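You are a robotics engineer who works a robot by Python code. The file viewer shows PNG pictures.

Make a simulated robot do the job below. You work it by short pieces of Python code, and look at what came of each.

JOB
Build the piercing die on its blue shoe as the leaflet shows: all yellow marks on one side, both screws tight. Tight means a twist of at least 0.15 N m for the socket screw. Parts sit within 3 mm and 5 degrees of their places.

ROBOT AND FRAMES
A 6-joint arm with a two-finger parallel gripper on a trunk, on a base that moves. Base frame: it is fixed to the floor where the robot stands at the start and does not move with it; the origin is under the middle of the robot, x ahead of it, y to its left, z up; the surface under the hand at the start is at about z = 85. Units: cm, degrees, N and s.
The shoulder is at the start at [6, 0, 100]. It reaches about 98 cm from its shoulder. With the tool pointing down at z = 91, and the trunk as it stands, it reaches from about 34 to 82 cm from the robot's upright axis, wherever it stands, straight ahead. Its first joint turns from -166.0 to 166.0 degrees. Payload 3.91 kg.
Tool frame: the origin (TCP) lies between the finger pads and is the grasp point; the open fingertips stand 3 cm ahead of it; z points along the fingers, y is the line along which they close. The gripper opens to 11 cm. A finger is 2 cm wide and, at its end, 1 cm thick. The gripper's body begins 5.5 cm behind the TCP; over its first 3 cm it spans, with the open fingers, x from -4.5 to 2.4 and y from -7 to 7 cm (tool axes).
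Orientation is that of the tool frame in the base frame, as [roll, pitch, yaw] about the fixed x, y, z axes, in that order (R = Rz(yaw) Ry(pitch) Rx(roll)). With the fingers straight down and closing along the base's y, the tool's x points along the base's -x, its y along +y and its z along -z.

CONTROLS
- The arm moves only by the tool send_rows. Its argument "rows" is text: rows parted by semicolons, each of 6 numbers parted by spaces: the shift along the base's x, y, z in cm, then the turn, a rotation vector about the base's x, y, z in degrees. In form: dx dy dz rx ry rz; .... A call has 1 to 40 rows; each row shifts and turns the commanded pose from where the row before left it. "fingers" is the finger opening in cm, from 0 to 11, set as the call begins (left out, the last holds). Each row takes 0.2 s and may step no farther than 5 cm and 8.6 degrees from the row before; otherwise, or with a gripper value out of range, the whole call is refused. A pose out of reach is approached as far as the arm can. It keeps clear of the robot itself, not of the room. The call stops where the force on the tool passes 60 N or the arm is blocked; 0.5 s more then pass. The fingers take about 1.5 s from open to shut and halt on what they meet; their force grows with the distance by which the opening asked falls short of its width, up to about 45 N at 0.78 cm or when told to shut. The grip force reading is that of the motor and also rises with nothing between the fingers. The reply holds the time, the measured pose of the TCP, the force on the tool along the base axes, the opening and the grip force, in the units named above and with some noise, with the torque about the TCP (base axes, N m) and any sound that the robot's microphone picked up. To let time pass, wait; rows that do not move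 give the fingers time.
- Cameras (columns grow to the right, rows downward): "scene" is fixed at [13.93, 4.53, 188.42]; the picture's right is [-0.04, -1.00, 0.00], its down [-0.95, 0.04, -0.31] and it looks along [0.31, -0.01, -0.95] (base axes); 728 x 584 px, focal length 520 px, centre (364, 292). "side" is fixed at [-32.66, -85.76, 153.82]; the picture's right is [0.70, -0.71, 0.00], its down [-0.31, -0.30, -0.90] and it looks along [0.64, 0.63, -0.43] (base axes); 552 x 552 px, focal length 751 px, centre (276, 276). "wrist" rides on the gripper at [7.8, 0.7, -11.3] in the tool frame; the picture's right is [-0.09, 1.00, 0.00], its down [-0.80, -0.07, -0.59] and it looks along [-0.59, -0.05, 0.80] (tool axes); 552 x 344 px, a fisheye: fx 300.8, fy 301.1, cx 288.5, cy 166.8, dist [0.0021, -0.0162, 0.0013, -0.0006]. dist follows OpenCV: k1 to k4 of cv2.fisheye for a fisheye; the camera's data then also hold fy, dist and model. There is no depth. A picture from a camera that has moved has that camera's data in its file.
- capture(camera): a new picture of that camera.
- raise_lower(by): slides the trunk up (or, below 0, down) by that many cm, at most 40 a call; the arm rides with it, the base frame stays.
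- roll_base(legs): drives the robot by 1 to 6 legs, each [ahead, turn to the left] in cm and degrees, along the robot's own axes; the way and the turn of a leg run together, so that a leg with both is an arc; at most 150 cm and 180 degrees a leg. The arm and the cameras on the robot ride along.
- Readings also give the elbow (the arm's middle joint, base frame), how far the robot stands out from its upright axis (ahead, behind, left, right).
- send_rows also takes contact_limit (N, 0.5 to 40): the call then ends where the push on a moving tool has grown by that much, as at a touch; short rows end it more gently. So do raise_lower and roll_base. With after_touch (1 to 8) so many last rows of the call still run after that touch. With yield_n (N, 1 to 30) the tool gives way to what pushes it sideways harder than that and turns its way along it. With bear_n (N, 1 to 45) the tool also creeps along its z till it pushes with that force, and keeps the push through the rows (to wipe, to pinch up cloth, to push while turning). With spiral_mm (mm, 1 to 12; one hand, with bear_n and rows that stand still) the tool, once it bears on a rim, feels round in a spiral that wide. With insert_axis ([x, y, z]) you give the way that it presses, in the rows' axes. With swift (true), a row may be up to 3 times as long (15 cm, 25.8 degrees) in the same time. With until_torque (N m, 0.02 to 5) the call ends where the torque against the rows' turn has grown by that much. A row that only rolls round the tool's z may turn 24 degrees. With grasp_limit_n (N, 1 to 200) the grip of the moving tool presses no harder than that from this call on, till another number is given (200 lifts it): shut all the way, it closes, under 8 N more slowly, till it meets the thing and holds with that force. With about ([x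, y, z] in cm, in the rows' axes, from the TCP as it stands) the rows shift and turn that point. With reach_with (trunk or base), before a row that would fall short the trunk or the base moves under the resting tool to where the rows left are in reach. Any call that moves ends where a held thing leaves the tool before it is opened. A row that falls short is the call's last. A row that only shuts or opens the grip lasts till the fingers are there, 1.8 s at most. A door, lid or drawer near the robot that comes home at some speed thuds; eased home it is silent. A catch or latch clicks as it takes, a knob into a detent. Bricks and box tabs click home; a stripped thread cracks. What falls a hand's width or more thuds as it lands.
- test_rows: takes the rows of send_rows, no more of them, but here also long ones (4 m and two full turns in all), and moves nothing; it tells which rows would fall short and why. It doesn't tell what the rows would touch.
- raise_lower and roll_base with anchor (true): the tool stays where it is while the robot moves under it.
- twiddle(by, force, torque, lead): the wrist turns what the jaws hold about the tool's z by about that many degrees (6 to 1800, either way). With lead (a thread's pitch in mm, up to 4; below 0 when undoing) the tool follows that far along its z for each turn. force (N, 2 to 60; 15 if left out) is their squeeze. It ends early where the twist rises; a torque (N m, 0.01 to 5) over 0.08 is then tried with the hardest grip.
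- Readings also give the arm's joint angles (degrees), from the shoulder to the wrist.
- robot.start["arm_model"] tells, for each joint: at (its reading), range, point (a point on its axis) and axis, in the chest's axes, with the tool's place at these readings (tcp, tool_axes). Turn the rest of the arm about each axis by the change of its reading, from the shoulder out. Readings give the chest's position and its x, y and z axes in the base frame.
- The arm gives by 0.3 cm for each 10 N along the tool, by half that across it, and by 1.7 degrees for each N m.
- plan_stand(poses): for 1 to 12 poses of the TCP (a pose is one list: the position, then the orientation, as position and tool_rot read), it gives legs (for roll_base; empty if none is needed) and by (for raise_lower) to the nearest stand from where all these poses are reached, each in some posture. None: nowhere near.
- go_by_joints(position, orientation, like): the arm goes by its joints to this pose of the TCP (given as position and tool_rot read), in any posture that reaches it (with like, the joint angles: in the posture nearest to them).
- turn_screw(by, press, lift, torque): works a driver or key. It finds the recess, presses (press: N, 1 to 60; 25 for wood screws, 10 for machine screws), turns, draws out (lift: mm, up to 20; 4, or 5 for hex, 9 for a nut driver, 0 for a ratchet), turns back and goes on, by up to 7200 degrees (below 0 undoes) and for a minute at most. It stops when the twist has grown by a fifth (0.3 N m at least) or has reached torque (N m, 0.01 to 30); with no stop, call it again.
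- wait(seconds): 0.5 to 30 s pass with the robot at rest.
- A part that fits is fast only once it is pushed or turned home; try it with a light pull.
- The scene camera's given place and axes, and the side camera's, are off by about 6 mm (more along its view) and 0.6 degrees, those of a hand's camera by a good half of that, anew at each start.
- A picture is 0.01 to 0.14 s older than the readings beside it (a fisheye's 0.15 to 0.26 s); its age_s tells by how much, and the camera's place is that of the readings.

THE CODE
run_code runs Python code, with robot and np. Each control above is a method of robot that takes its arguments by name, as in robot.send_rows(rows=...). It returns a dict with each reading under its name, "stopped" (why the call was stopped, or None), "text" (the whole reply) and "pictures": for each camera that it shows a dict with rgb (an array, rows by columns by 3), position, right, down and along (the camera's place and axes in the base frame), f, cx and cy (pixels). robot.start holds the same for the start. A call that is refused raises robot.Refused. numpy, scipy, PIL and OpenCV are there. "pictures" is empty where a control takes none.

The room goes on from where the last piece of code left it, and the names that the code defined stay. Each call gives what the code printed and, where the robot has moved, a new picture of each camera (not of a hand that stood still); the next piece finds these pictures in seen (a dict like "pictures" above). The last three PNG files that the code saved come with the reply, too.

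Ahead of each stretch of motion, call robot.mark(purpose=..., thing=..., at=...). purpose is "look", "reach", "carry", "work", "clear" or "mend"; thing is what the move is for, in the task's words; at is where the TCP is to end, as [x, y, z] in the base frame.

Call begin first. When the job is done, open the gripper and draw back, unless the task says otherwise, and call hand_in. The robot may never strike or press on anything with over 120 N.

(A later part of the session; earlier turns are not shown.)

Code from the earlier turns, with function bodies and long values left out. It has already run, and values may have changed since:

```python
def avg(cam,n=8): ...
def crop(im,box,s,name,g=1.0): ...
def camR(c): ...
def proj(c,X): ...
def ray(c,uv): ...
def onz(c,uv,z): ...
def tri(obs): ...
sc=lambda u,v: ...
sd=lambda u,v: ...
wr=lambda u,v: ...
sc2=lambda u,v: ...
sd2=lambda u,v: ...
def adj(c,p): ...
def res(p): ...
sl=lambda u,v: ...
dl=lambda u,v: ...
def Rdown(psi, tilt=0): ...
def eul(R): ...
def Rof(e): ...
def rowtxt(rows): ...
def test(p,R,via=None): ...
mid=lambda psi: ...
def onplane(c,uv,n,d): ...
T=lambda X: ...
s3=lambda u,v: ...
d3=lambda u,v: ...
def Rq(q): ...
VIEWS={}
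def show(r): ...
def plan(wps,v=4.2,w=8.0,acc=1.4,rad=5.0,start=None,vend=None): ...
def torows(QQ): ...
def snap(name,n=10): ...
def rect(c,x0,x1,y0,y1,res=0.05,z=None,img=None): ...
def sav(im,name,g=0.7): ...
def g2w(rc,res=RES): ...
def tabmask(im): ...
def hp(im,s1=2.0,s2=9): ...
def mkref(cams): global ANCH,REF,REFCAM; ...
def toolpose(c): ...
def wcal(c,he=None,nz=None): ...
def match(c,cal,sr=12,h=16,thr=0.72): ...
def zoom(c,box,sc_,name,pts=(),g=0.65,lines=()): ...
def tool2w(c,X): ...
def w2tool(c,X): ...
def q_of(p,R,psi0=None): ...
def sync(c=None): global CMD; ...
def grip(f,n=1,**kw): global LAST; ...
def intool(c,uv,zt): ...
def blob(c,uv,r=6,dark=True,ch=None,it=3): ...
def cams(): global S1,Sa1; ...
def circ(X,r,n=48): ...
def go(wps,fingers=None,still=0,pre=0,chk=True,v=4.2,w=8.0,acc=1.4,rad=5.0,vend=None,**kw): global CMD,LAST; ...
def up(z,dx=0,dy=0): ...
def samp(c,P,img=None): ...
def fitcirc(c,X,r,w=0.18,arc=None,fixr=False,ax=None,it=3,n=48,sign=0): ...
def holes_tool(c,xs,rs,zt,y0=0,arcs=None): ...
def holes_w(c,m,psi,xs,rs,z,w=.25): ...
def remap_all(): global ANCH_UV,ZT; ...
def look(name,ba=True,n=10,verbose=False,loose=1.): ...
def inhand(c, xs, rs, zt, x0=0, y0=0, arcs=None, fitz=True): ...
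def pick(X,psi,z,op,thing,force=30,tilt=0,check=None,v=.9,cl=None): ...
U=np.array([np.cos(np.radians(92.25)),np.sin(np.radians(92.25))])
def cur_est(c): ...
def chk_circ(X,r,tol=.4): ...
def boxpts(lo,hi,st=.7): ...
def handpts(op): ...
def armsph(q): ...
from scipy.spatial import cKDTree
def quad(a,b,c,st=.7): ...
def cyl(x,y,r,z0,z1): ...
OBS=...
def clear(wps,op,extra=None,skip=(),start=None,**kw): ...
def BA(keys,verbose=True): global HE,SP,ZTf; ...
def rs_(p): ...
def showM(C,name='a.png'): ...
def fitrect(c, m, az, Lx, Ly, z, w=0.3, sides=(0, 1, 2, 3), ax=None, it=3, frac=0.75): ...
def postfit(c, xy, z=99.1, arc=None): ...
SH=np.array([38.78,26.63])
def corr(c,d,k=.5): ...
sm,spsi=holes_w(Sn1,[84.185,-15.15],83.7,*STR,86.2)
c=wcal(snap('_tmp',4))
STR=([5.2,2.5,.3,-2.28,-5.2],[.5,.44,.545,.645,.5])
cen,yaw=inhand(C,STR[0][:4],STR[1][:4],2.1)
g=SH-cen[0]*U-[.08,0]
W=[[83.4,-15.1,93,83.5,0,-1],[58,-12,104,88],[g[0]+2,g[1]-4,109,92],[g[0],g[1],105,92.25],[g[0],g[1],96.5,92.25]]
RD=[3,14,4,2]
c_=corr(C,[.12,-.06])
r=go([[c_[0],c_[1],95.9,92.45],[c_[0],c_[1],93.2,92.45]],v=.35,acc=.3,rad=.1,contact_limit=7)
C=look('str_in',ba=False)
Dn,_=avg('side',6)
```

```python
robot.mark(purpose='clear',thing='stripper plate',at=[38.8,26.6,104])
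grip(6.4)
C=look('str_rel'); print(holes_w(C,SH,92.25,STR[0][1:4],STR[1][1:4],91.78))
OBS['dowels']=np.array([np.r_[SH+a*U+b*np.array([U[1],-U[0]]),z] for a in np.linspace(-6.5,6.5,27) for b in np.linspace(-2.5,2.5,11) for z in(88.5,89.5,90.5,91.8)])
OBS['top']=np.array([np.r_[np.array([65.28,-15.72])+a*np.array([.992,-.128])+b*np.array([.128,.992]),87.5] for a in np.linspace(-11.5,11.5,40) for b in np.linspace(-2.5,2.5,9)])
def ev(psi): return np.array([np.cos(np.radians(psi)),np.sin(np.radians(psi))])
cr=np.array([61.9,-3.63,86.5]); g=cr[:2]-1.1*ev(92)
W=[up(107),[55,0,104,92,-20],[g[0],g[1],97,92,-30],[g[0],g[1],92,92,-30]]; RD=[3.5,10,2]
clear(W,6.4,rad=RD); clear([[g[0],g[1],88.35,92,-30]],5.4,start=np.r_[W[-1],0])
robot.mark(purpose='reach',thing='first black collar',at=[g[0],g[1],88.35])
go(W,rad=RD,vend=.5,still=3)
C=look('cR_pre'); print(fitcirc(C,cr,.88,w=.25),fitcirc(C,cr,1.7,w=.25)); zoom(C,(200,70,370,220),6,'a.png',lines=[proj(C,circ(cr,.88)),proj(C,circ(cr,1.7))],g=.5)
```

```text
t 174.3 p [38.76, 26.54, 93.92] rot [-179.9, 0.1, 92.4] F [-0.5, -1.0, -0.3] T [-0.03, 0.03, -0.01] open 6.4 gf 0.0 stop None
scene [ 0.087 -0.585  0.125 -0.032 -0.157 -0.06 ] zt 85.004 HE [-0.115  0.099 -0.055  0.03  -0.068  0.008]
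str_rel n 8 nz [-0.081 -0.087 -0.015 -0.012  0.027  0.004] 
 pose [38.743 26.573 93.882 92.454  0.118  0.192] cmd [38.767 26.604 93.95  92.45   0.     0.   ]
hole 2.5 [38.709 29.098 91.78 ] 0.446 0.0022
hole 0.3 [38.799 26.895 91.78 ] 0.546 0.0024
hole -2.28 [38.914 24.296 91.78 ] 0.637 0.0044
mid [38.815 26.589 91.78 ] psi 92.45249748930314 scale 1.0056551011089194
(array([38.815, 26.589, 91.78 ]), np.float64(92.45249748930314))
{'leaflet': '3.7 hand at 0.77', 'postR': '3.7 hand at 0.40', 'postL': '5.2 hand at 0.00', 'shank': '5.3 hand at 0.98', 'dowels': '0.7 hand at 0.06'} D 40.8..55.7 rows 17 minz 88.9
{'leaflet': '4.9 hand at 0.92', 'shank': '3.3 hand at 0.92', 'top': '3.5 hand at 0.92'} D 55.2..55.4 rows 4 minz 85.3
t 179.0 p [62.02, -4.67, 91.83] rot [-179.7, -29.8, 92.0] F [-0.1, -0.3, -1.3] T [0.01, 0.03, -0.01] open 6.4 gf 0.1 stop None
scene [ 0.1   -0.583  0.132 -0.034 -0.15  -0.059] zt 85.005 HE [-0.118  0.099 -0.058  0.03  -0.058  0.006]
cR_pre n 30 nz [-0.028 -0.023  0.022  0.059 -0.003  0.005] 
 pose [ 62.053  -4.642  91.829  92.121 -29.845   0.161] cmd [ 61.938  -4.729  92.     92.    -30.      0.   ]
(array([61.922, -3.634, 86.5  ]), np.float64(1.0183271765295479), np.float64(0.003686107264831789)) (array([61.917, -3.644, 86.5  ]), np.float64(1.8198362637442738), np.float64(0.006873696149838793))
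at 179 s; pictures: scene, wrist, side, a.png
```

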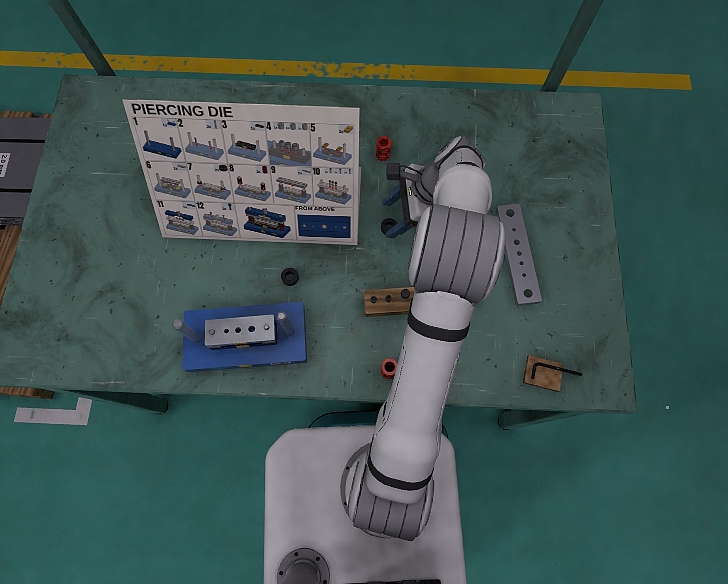

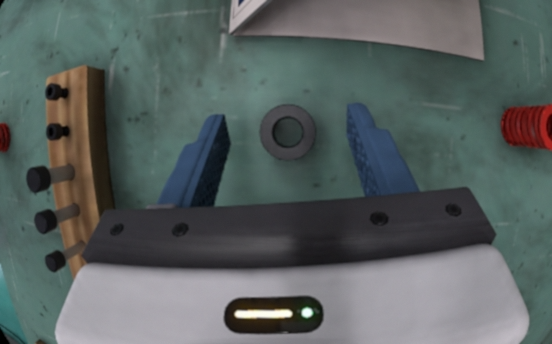

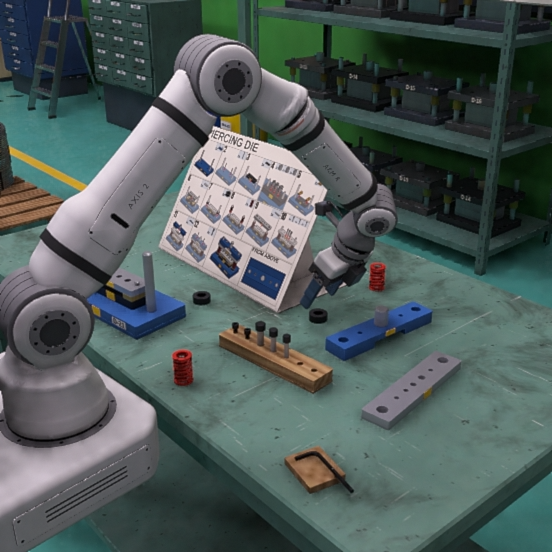

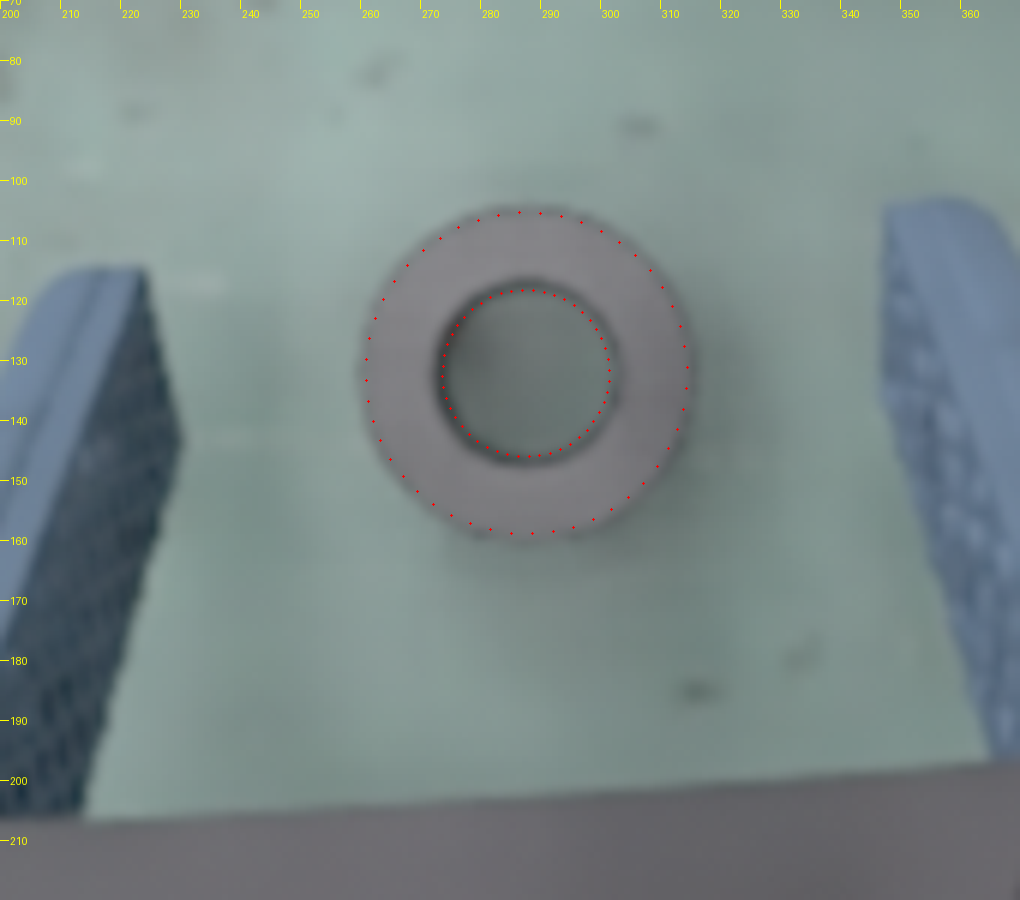

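```python
X=np.array([61.92,-3.64,86.5]); g=X[:2]-1.1*ev(92)-[.07,.04]
r=pick(g,92,88.45,5.6,'first black collar',30,tilt=-30,check=chk_circ(X,1.01),cl=8,v=.5)
assert 3.3<r['opening']<3.8
C=look('cR_grip',ba=False); f=fitcirc(C,X,1.01,w=.25); cb=w2tool(C,f[0])[0]; upv=C['tR'].T@[0,0,1]; print(f,cb,upv)
PR=SH-9.2*U; PL=SH+9.2*U
off=Rq([0,0,0,92,-30,0])@cb; g=PR-off[:2]-[.08,0]; zh=99.45+.9+1.5-off[2]; print(off,zh)
W=[up(98),[g[0]+3,g[1]-3,109,92,-30],[g[0],g[1],107.5,92,-30],[g[0],g[1],zh,92,-30]]; RD=[5,4,1.5]
clear(W,3.6,rad=RD)
robot.mark(purpose='carry',thing='first black collar',at=[g[0],g[1],91.2])
go(W,rad=RD,vend=.4,still=3)
C=look('cR_over'); top=tool2w(C,cb)[0]
zoom(C,(230,80,345,190),9,'a.png',lines=[proj(C,circ(top,1.01)),proj(C,circ(top-[0,0,1.5],1.0)),proj(C,circ(np.r_[PR,99.45],.6))],g=.5)
print(top,fitcirc(C,top,1.8,arc=(50,130),fixr=True),fitcirc(C,np.r_[PR,99.45],.6),PR)
```

```text
t 181.2 p [61.88, -4.94, 88.17] rot [-179.7, -29.8, 91.9] F [-0.1, 0.4, 0.3] T [0.0, -0.01, 0.03] open 5.59 gf 0.1 stop None
check [62.022 -3.705 86.5  ] 1.015883642140608 0.004522635236571105
t 182.4 p [61.92, -4.93, 88.22] rot [-179.6, -29.8, 91.9] F [-0.6, 0.6, 0.9] T [-0.02, 0.01, -0.01] open 3.54 gf 25.6 stop None
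cR_grip n 23 nz None 
 pose [ 62.057  -4.761  88.367  92.056 -29.82    0.281] cmd [ 61.888  -4.779  88.45   92.    -30.      0.   ]
(array([62.023, -3.694, 86.5  ]), np.float64(1.0220714624795564), np.float64(0.005104050445083108)) [-0.002  0.016  2.151] [ 0.497 -0.004 -0.868]
[-0.022  1.074 -1.864] 103.71370618728538
{'leaflet': '3.7 hand at 0.30', 'postR': '1.7 hand at 0.98', 'shank': '3.3 hand at 0.00', 'top': '3.5 hand at 0.00'} D 34.9..55.5 rows 14 minz 85.4
t 186.7 p [39.09, 16.31, 103.6] rot [-179.9, -30.1, 92.0] F [0.0, 0.3, -1.0] T [0.01, 0.02, 0.0] open 3.53 gf 25.5 stop None
scene [ 0.089 -0.573  0.149 -0.038 -0.154 -0.059] zt 85.012 HE [-0.121  0.099 -0.065  0.025 -0.057  0.006]
cR_over n 13 nz [ 0.105 -0.163 -0.017 -0.041 -0.029 -0.085] 
 pose [ 39.172  16.25  103.482  92.045 -30.175   0.188] cmd [ 39.083  16.363 103.714  92.    -30.      0.   ]
[ 39.142  17.33  101.622] (array([ 39.134,  17.323, 101.622]), 1.8, np.float64(0.0036251982320463227)) (array([39.133, 17.456, 99.45 ]), np.float64(0.5774786473261062), np.float64(0.004228165122590233)) [39.141 17.437]
at 187 s; pictures: scene, wrist, side, a.png
```

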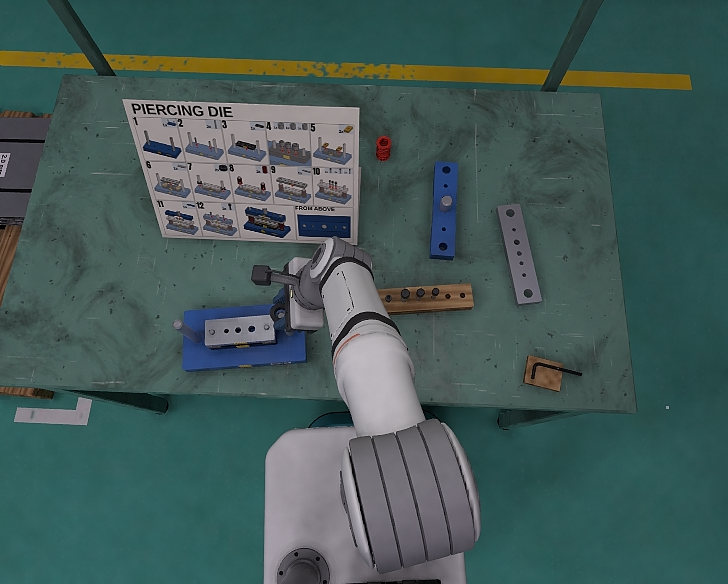

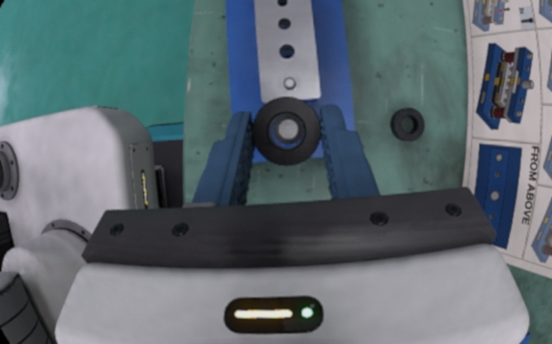

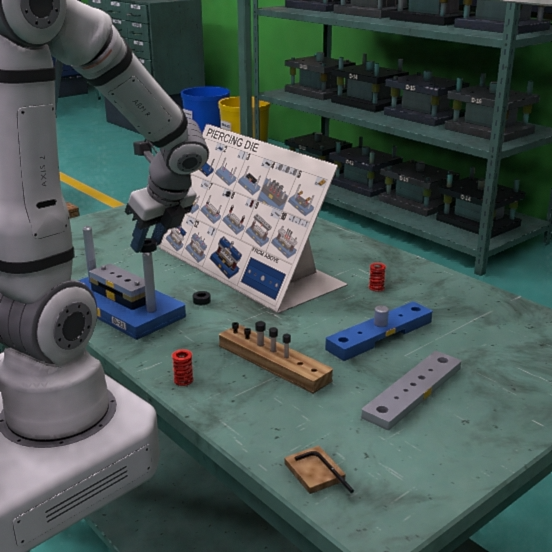

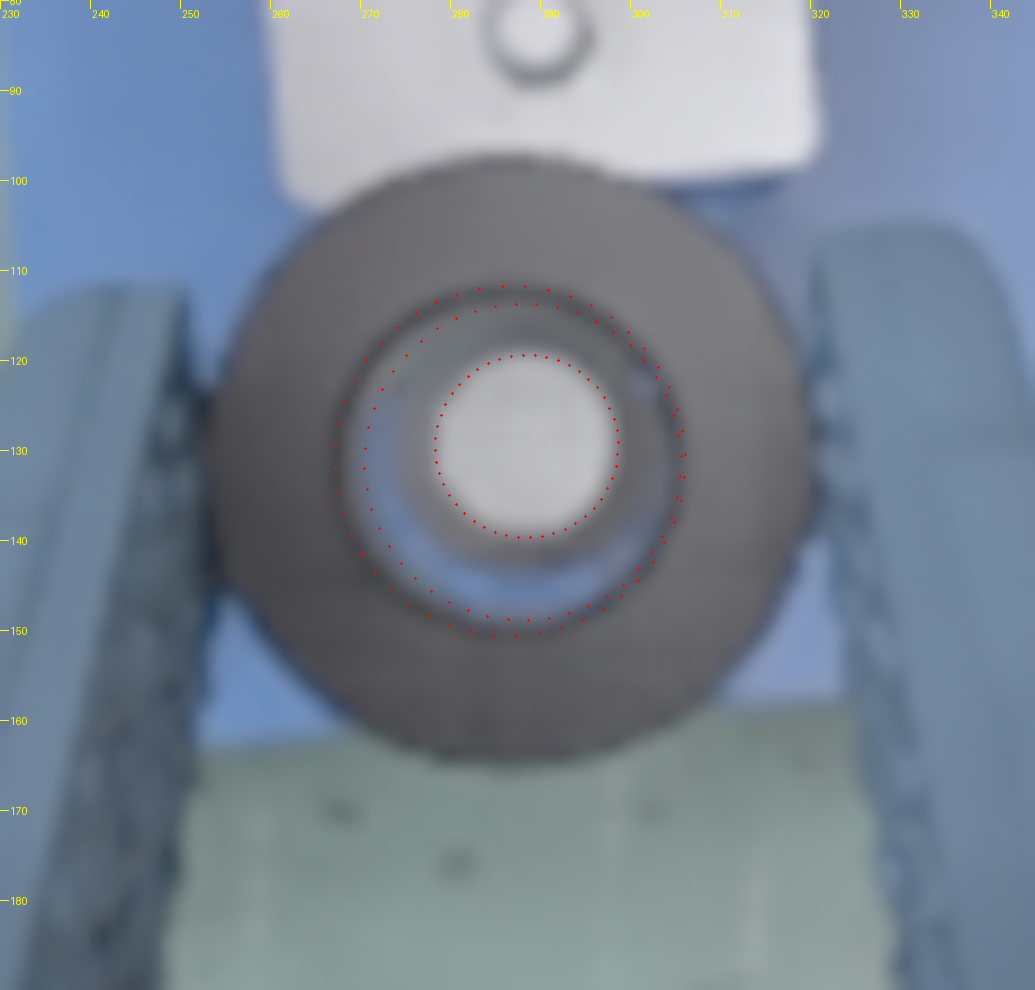

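```python
c_=corr(C,[0,.13])
r=go([[c_[0],c_[1],103.1,92,-30],[c_[0],c_[1],90.6,92,-30]],v=.5,acc=.3,rad=.1,contact_limit=9)
C=look('cR_in',ba=False)
Dn,_=avg('side',6); zoom(Dn,(110,235,200,330),11,'b.png')
```

```text
err [ 0.056 -0.089] want [39.139 16.404] cmd [39.091 16.449]
t 192.8 p [39.11, 16.3, 90.96] rot [-180.0, -30.2, 92.0] F [1.1, 0.2, 1.2] T [0.05, -0.02, 0.04] open 3.53 gf 25.7 stop stopped in row 28: the force on the tool changed by as much as was asked; the commanded pose now lies on the row's line, as far along as the tool got
cR_in n 6 nz None 
 pose [ 39.134  16.386  91.055  91.976 -30.337   0.114] cmd [ 39.091  16.449  90.962  92.    -30.      0.   ]
at 193 s; pictures: scene, wrist, side, b.png
```

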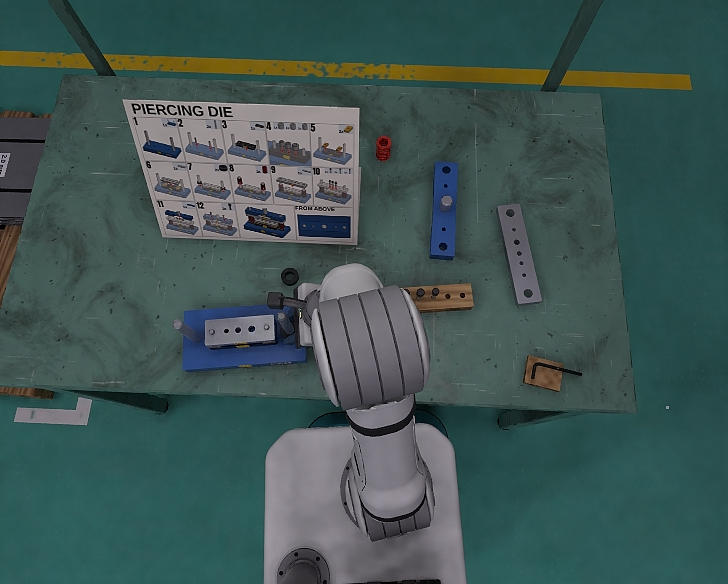

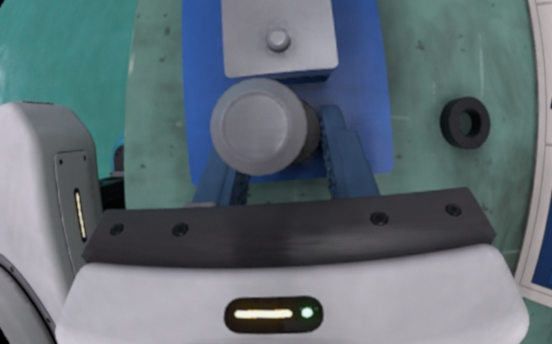

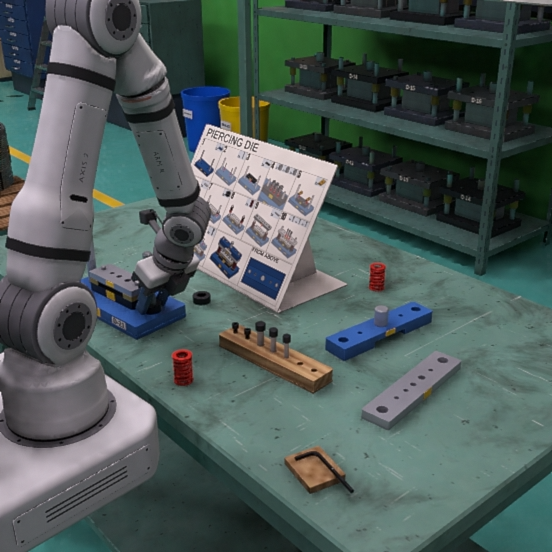

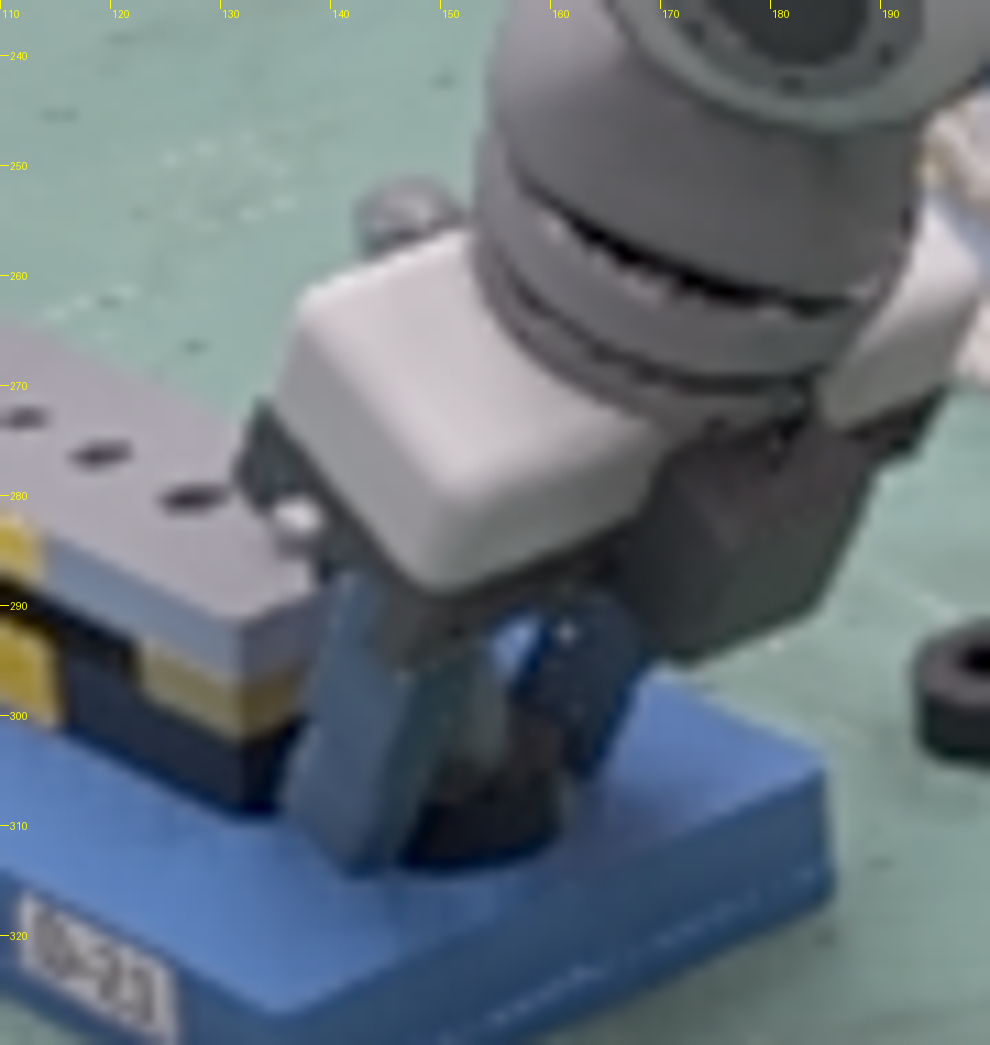

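```python
robot.mark(purpose='clear',thing='first black collar',at=[39.1,11,100])
grip(5.6)
cl_=np.array([51.23,17.72,86.5]); g=cl_[:2]-1.1*ev(272)
W=[up(100,.2,-4.5),[47,12,104,180,-22],[g[0],g[1],98,272,-30],[g[0],g[1],92,272,-30]]; RD=[4,5,2.5]
clear(W,5.6,rad=RD); clear([[g[0],g[1],88.35,272,-30]],5.6,start=np.r_[W[-1],0])
robot.mark(purpose='reach',thing='second black collar',at=[g[0],g[1],88.35])
QQ=plan(W,rad=RD,vend=.5); print(len(QQ),robot.test_rows(rows=rowtxt(torows(QQ)))['text'])
```

```text
t 193.3 p [39.1, 16.3, 90.93] rot [-180.0, -30.2, 92.0] F [-0.6, -0.8, 0.0] T [0.03, -0.01, -0.05] open 5.62 gf 0.1 stop None
{'leaflet': '5.8 hand at 0.99', 'postR': '0.8 hand at 0.00', 'dowels': '1.4 hand at 0.00'} D 31.0..53.1 rows 28 minz 87.9
{'leaflet': '4.4 hand at 0.92', 'postR': '5.9 hand at 0.62', 'dowels': '4.0 hand at 0.92'} D 50.7..50.9 rows 4 minz 85.3
32 every row is in reach
at 193 s; pictures: scene, wrist, side
```

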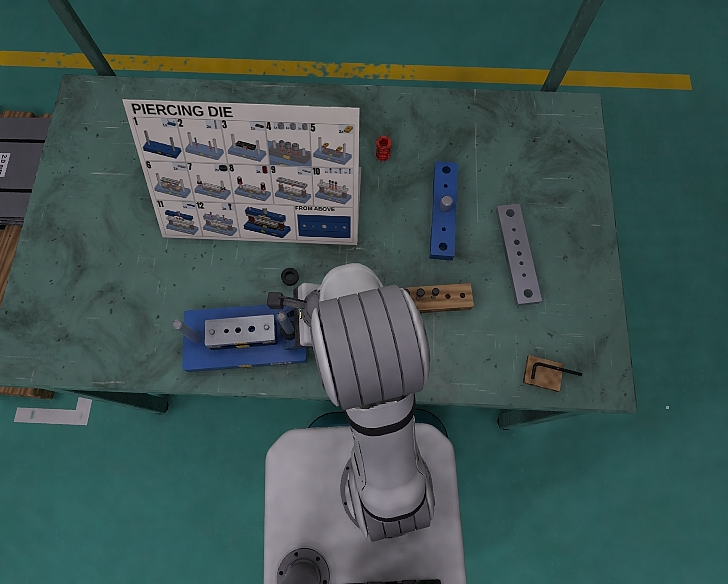

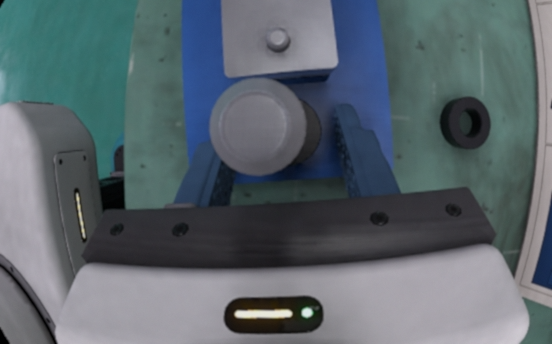

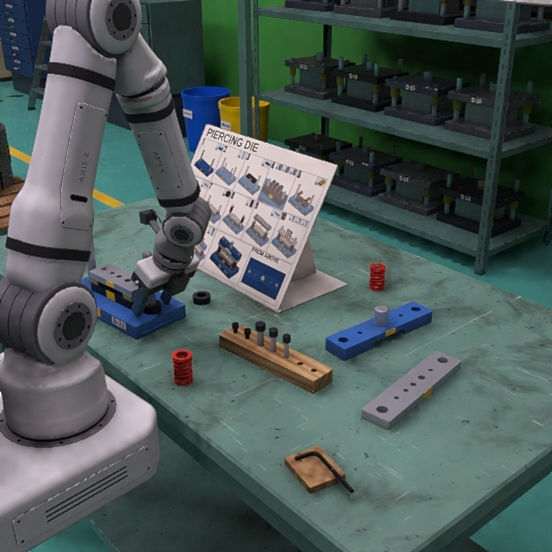

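```python
T_=cKDTree(OBS['postR']); Hp=handpts(5.6); dd=[round(T_.query(q[:3]+Hp@Rq(q).T)[0].min(),1) for q in QQ]; print(dd)
assert min(dd[5:])>1.8
go(W,rad=RD,vend=.5,still=3)
C=look('cL_pre'); f=fitcirc(C,cl_,1.0,w=.25); print(f,fitcirc(C,cl_,1.8,w=.25))
```

```text
[np.float64(0.8), np.float64(1.2), np.float64(2.0), np.float64(2.4), np.float64(3.0), np.float64(3.3), np.float64(3.5), np.float64(3.7), np.float64(3.9), np.float64(4.1), np.float64(4.3), np.float64(4.5), np.float64(4.6), np.float64(4.7), np.float64(4.7), np.float64(4.7), np.float64(4.7), np.float64(4.7), np.float64(4.7), np.float64(4.8), np.float64(5.0), np.float64(5.2), np.float64(5.5), np.float64(5.7), np.float64(6.0), np.float64(6.3), np.float64(6.6), np.float64(6.6), np.float64(6.0), np.float64(5.9), np.float64(5.9), np.float64(5.9)]
t 200.2 p [51.35, 18.89, 92.11] rot [179.8, -30.2, -88.2] F [0.1, 0.1, -0.4] T [0.01, -0.01, 0.0] open 5.62 gf 0.0 stop None
scene [ 0.092 -0.582  0.153 -0.035 -0.152 -0.06 ] zt 85.018 HE [-0.125  0.097 -0.071  0.026 -0.057  0.006]
cL_pre n 5 nz [0.027 0.063 0.002 0.006 0.001 0.01 ] 
 pose [ 51.33   18.867  92.078 271.747 -30.187  -0.068] cmd [ 51.192  18.819  92.    272.    -30.      0.   ]
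(array([51.344, 17.703, 86.5  ]), np.float64(0.9483249699453951), np.float64(0.021533395329910787)) (array([51.359, 17.775, 86.5  ]), np.float64(1.8048187335788155), np.float64(0.00534346822936663))
at 200 s; pictures: scene, wrist, side
```

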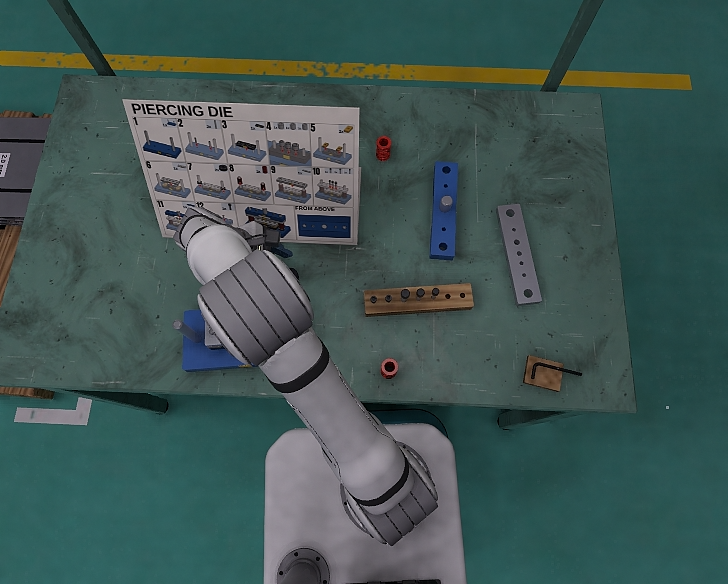

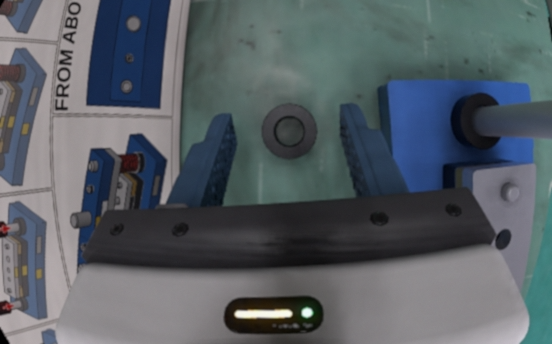

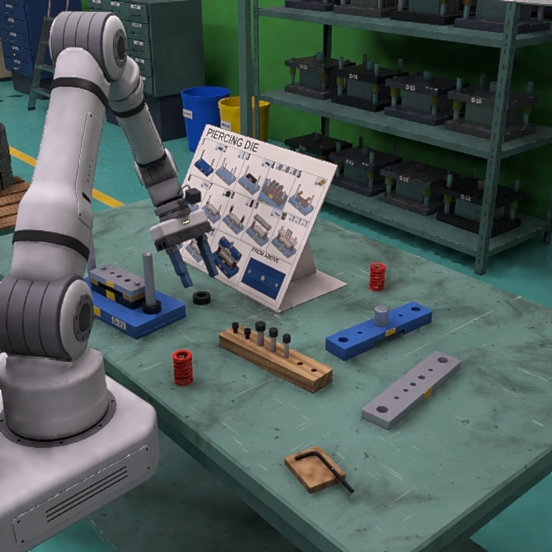

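```python
X=np.array([51.35,17.77,86.5]); g=X[:2]-1.1*ev(272)-[.09,.03]
r=pick(g,272,88.33,5.6,'second black collar',30,tilt=-30,check=chk_circ(X,1.8),cl=8,v=.5)
assert 3.3<r['opening']<3.8
C=look('cL_grip',ba=False); f=fitcirc(C,X,1.8,w=.25); cb=w2tool(C,f[0])[0]; upv=C['tR'].T@[0,0,1]; print(f,cb,upv)
off=Rq([0,0,0,272,-30,0])@cb; g=PL-off[:2]-[.08,0]; zh=99.45+.9+1.5-off[2]; print(off,zh)
W=[up(103),[g[0]+1.5,g[1]-2,108,272,-30],[g[0],g[1],106.5,272,-30],[g[0],g[1],zh,272,-30]]; RD=[6,3,1.2]
clear(W,3.6,rad=RD,extra=circ([0,0,-1.5],1.8,12)@Rq([0,0,0,272,-30,0])+cb)
robot.mark(purpose='carry',thing='second black collar',at=[g[0],g[1],91.1])
go(W,rad=RD,vend=.4,still=3)
C=look('cL_over'); top=tool2w(C,cb)[0]
zoom(C,(230,80,345,190),9,'a.png',lines=[proj(C,circ(top,1.01)),proj(C,circ(top-[0,0,1.5],1.0)),proj(C,circ(np.r_[PL,99.45],.6))],g=.5)
fo=fitcirc(C,top,1.8,arc=(230,310),fixr=True); fp=fitcirc(C,np.r_[PL,99.45],.58); print(top,fo,fp,PL)
```

```text
t 202.5 p [51.33, 18.73, 88.53] rot [179.8, -30.2, -88.2] F [0.6, 1.3, 0.3] T [-0.02, -0.02, -0.03] open 5.62 gf 0.0 stop None
check [51.269 17.899 86.5  ] 1.8031050262726496 0.00566712735109598
t 204.0 p [51.28, 18.7, 88.42] rot [179.8, -30.2, -88.2] F [-0.9, -0.3, 0.3] T [0.02, 0.05, 0.01] open 3.46 gf 26.4 stop None
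cL_grip n 4 nz None 
 pose [ 51.347  18.763  88.285 271.813 -30.24   -0.097] cmd [ 51.222  18.839  88.33  272.    -30.      0.   ]
(array([51.338, 17.825, 86.5  ]), np.float64(1.7868017580461653), np.float64(0.01288045479465937)) [-0.089  0.035  2.014] [ 0.504  0.001 -0.864]
[-0.003 -0.93  -1.789] 103.63881430936304
{'leaflet': '5.3 hand at 0.00', 'postR': '6.0 hand at 0.15', 'postL': '1.5 hand at 0.97', 'dowels': '4.0 hand at 0.00'} D 50.7..58.1 rows 13 minz 85.0
t 207.9 p [38.36, 36.5, 103.68] rot [180.0, -30.0, -88.2] F [-0.9, -0.1, -0.6] T [0.03, 0.02, -0.01] open 3.46 gf 26.3 stop None
scene [ 0.078 -0.595  0.15  -0.029 -0.157 -0.053] zt 85.014 HE [-0.12   0.092 -0.069  0.024 -0.057  0.004]
cL_over n 19 nz [ 0.068 -0.021 -0.025  0.004 -0.041 -0.105] 
 pose [ 38.328  36.593 103.763 271.918 -30.035  -0.107] cmd [ 38.342  36.753 103.639 272.    -30.      0.   ]
[ 38.32   35.661 101.975] (array([ 38.336,  35.711, 101.975]), 1.8, np.float64(0.005531003267720047)) (array([38.411, 35.822, 99.45 ]), np.float64(0.5691978815187264), np.float64(0.004496274850875222)) [38.419 35.823]
at 208 s; pictures: scene, wrist, side, a.png
```

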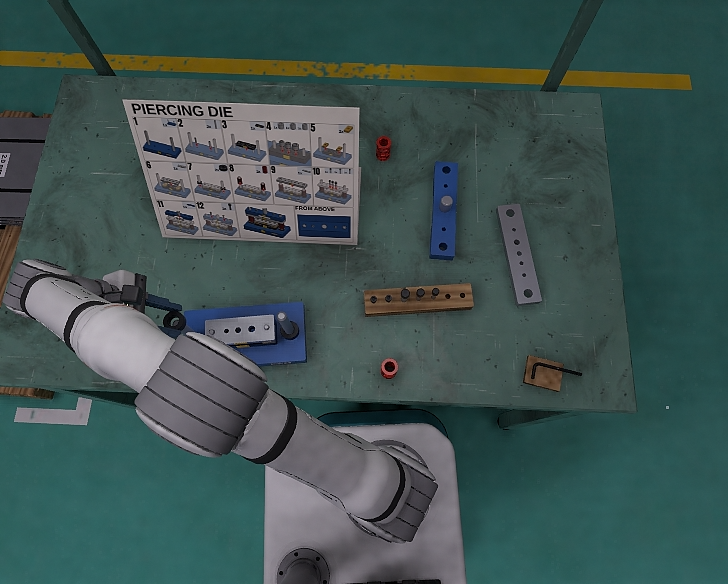

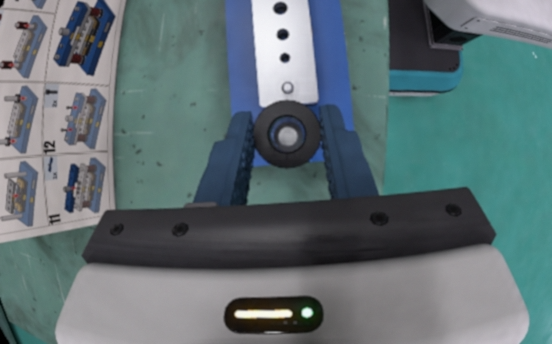

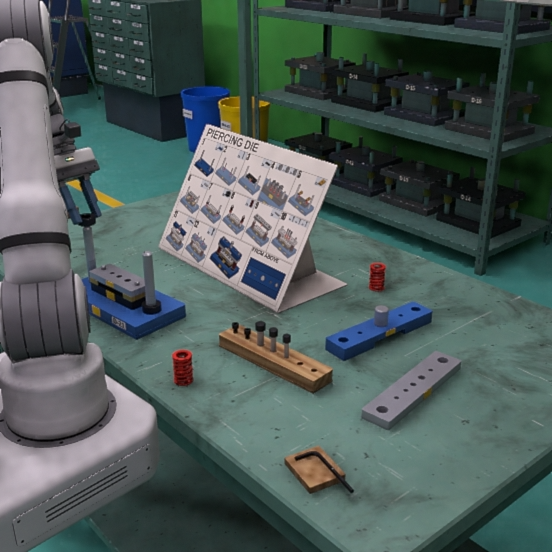

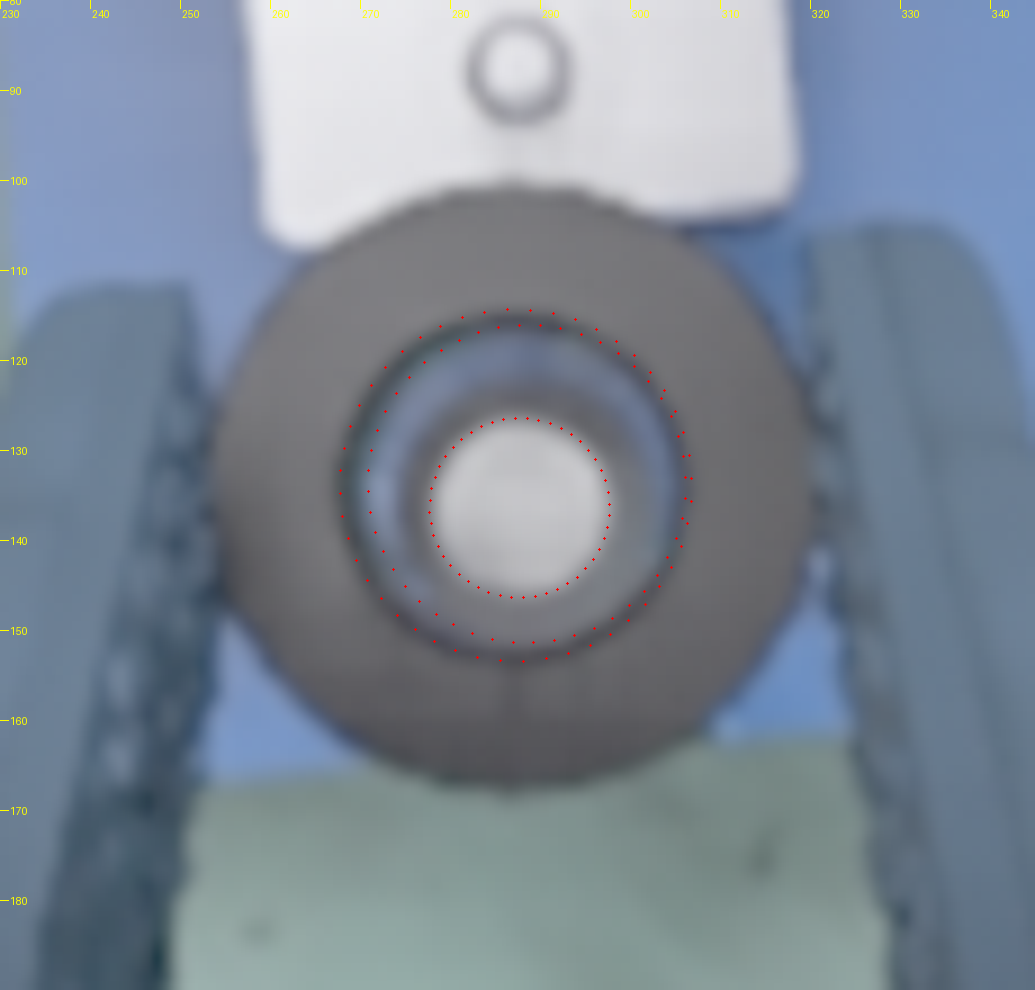

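```python
c_=corr(C,[.085,.135])
r=go([[c_[0],c_[1],103.05,272,-30],[c_[0],c_[1],90.6,272,-30]],v=.5,acc=.3,rad=.1,contact_limit=9)
C=look('cL_in',ba=False)
Dn,_=avg('side',6); zoom(Dn,(60,215,180,330),9,'b.png')
```

```text
err [-0.001 -0.198] want [38.426 36.691] cmd [38.406 36.789]
t 214.3 p [38.37, 36.67, 91.16] rot [179.9, -30.0, -88.2] F [-0.1, -0.1, 1.2] T [0.01, -0.01, 0.02] open 3.48 gf 25.3 stop stopped in row 28: the force on the tool changed by as much as was asked; the commanded pose now lies on the row's line, as far along as the tool got
cL_in n 17 nz None 
 pose [ 38.339  36.635  91.13  271.748 -30.072   0.065] cmd [ 38.406  36.789  91.16  272.    -30.      0.   ]
at 214 s; pictures: scene, wrist, side, b.png
```

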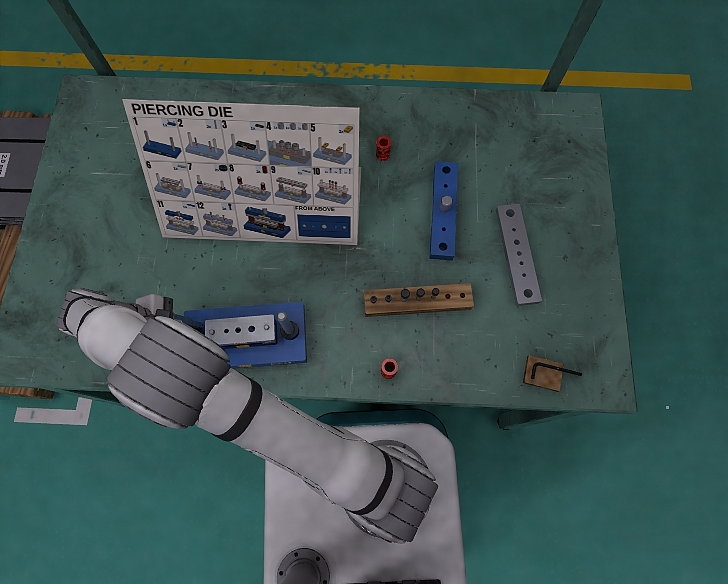

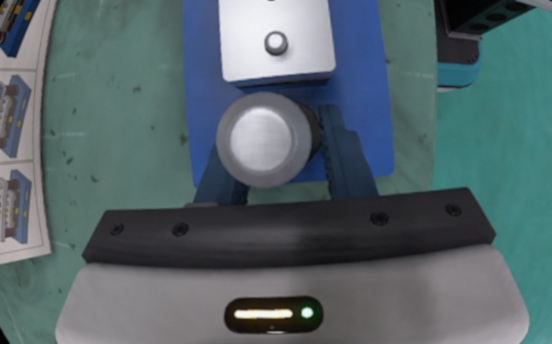

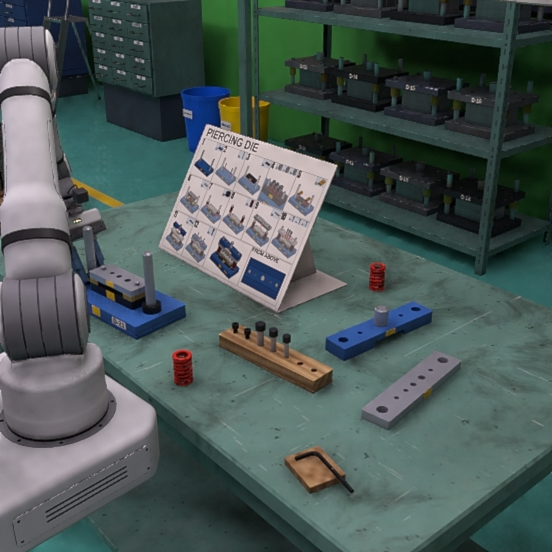

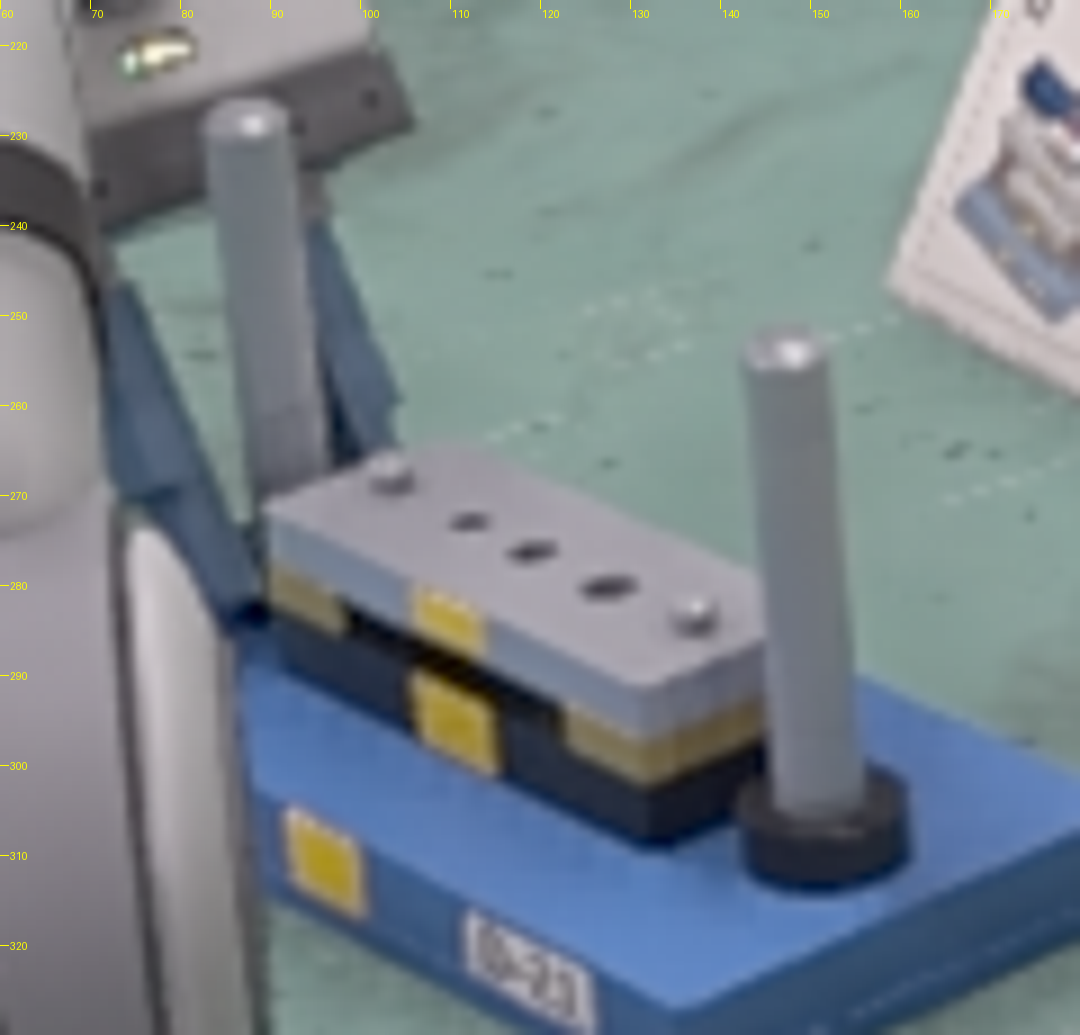

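```python
robot.mark(purpose='clear',thing='second black collar',at=[38.4,40,104])
grip(5.6)
sn=np.array([30.91,-1.76,90.0]); g=sn[:2]-1.1*ev(180)
W=[up(106,0,3),[41,14,107,215,-30],[g[0],g[1],101,180,-30],[g[0],g[1],95,180,-30]]; RD=[4,10,3]
clear(W,5.6,rad=RD); clear([[g[0],g[1],91.5,180,-30]],5.6,start=np.r_[W[-1],0],skip=('sprN',))
robot.mark(purpose='reach',thing='first red spring',at=[g[0],g[1],91.5])
go(W,rad=RD,vend=.5,still=3)
C=look('sN_pre'); print(fitcirc(C,sn,1.0,w=.25),fitcirc(C,sn,1.7,w=.25)); zoom(C,(230,80,345,190),9,'a.png',lines=[proj(C,circ(sn,1.0)),proj(C,circ(sn,1.7))],g=.5)
```

```text
t 215.0 p [38.55, 36.61, 91.05] rot [179.9, -30.0, -88.2] F [-0.2, 0.0, 0.0] T [-0.04, -0.03, 0.0] open 5.64 gf 0.2 stop None
{'postR': '4.0 hand at 0.60', 'postL': '0.9 hand at 0.00', 'sprN': '2.4 hand at 0.98', 'dowels': '1.4 hand at 0.02'} D 34.0..59.5 rows 19 minz 88.1
{} D 33.3..34.0 rows 4 minz 88.4
t 220.1 p [32.01, -1.7, 95.17] rot [-179.9, -30.1, 179.8] F [-0.2, -0.6, -0.1] T [0.02, -0.03, 0.0] open 5.64 gf 0.1 stop None
scene [ 0.056 -0.609  0.184 -0.022 -0.159 -0.065] zt 85.035 HE [-0.13   0.09  -0.096  0.031 -0.059  0.016]
sN_pre n 26 nz [ 0.385 -0.011 -0.066 -0.114 -0.115  0.07 ] 
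 pose [ 32.226  -1.686  95.171 179.927 -30.046   0.154] cmd [ 32.01  -1.76  95.   180.   -30.     0.  ]
(array([31.084, -1.734, 90.   ]), np.float64(0.966968044809997), np.float64(0.013412586873979383)) (array([31.08, -1.76, 90.  ]), np.float64(1.605275303417842), np.float64(0.006951127184187516))
at 220 s; pictures: scene, wrist, side, a.png
```

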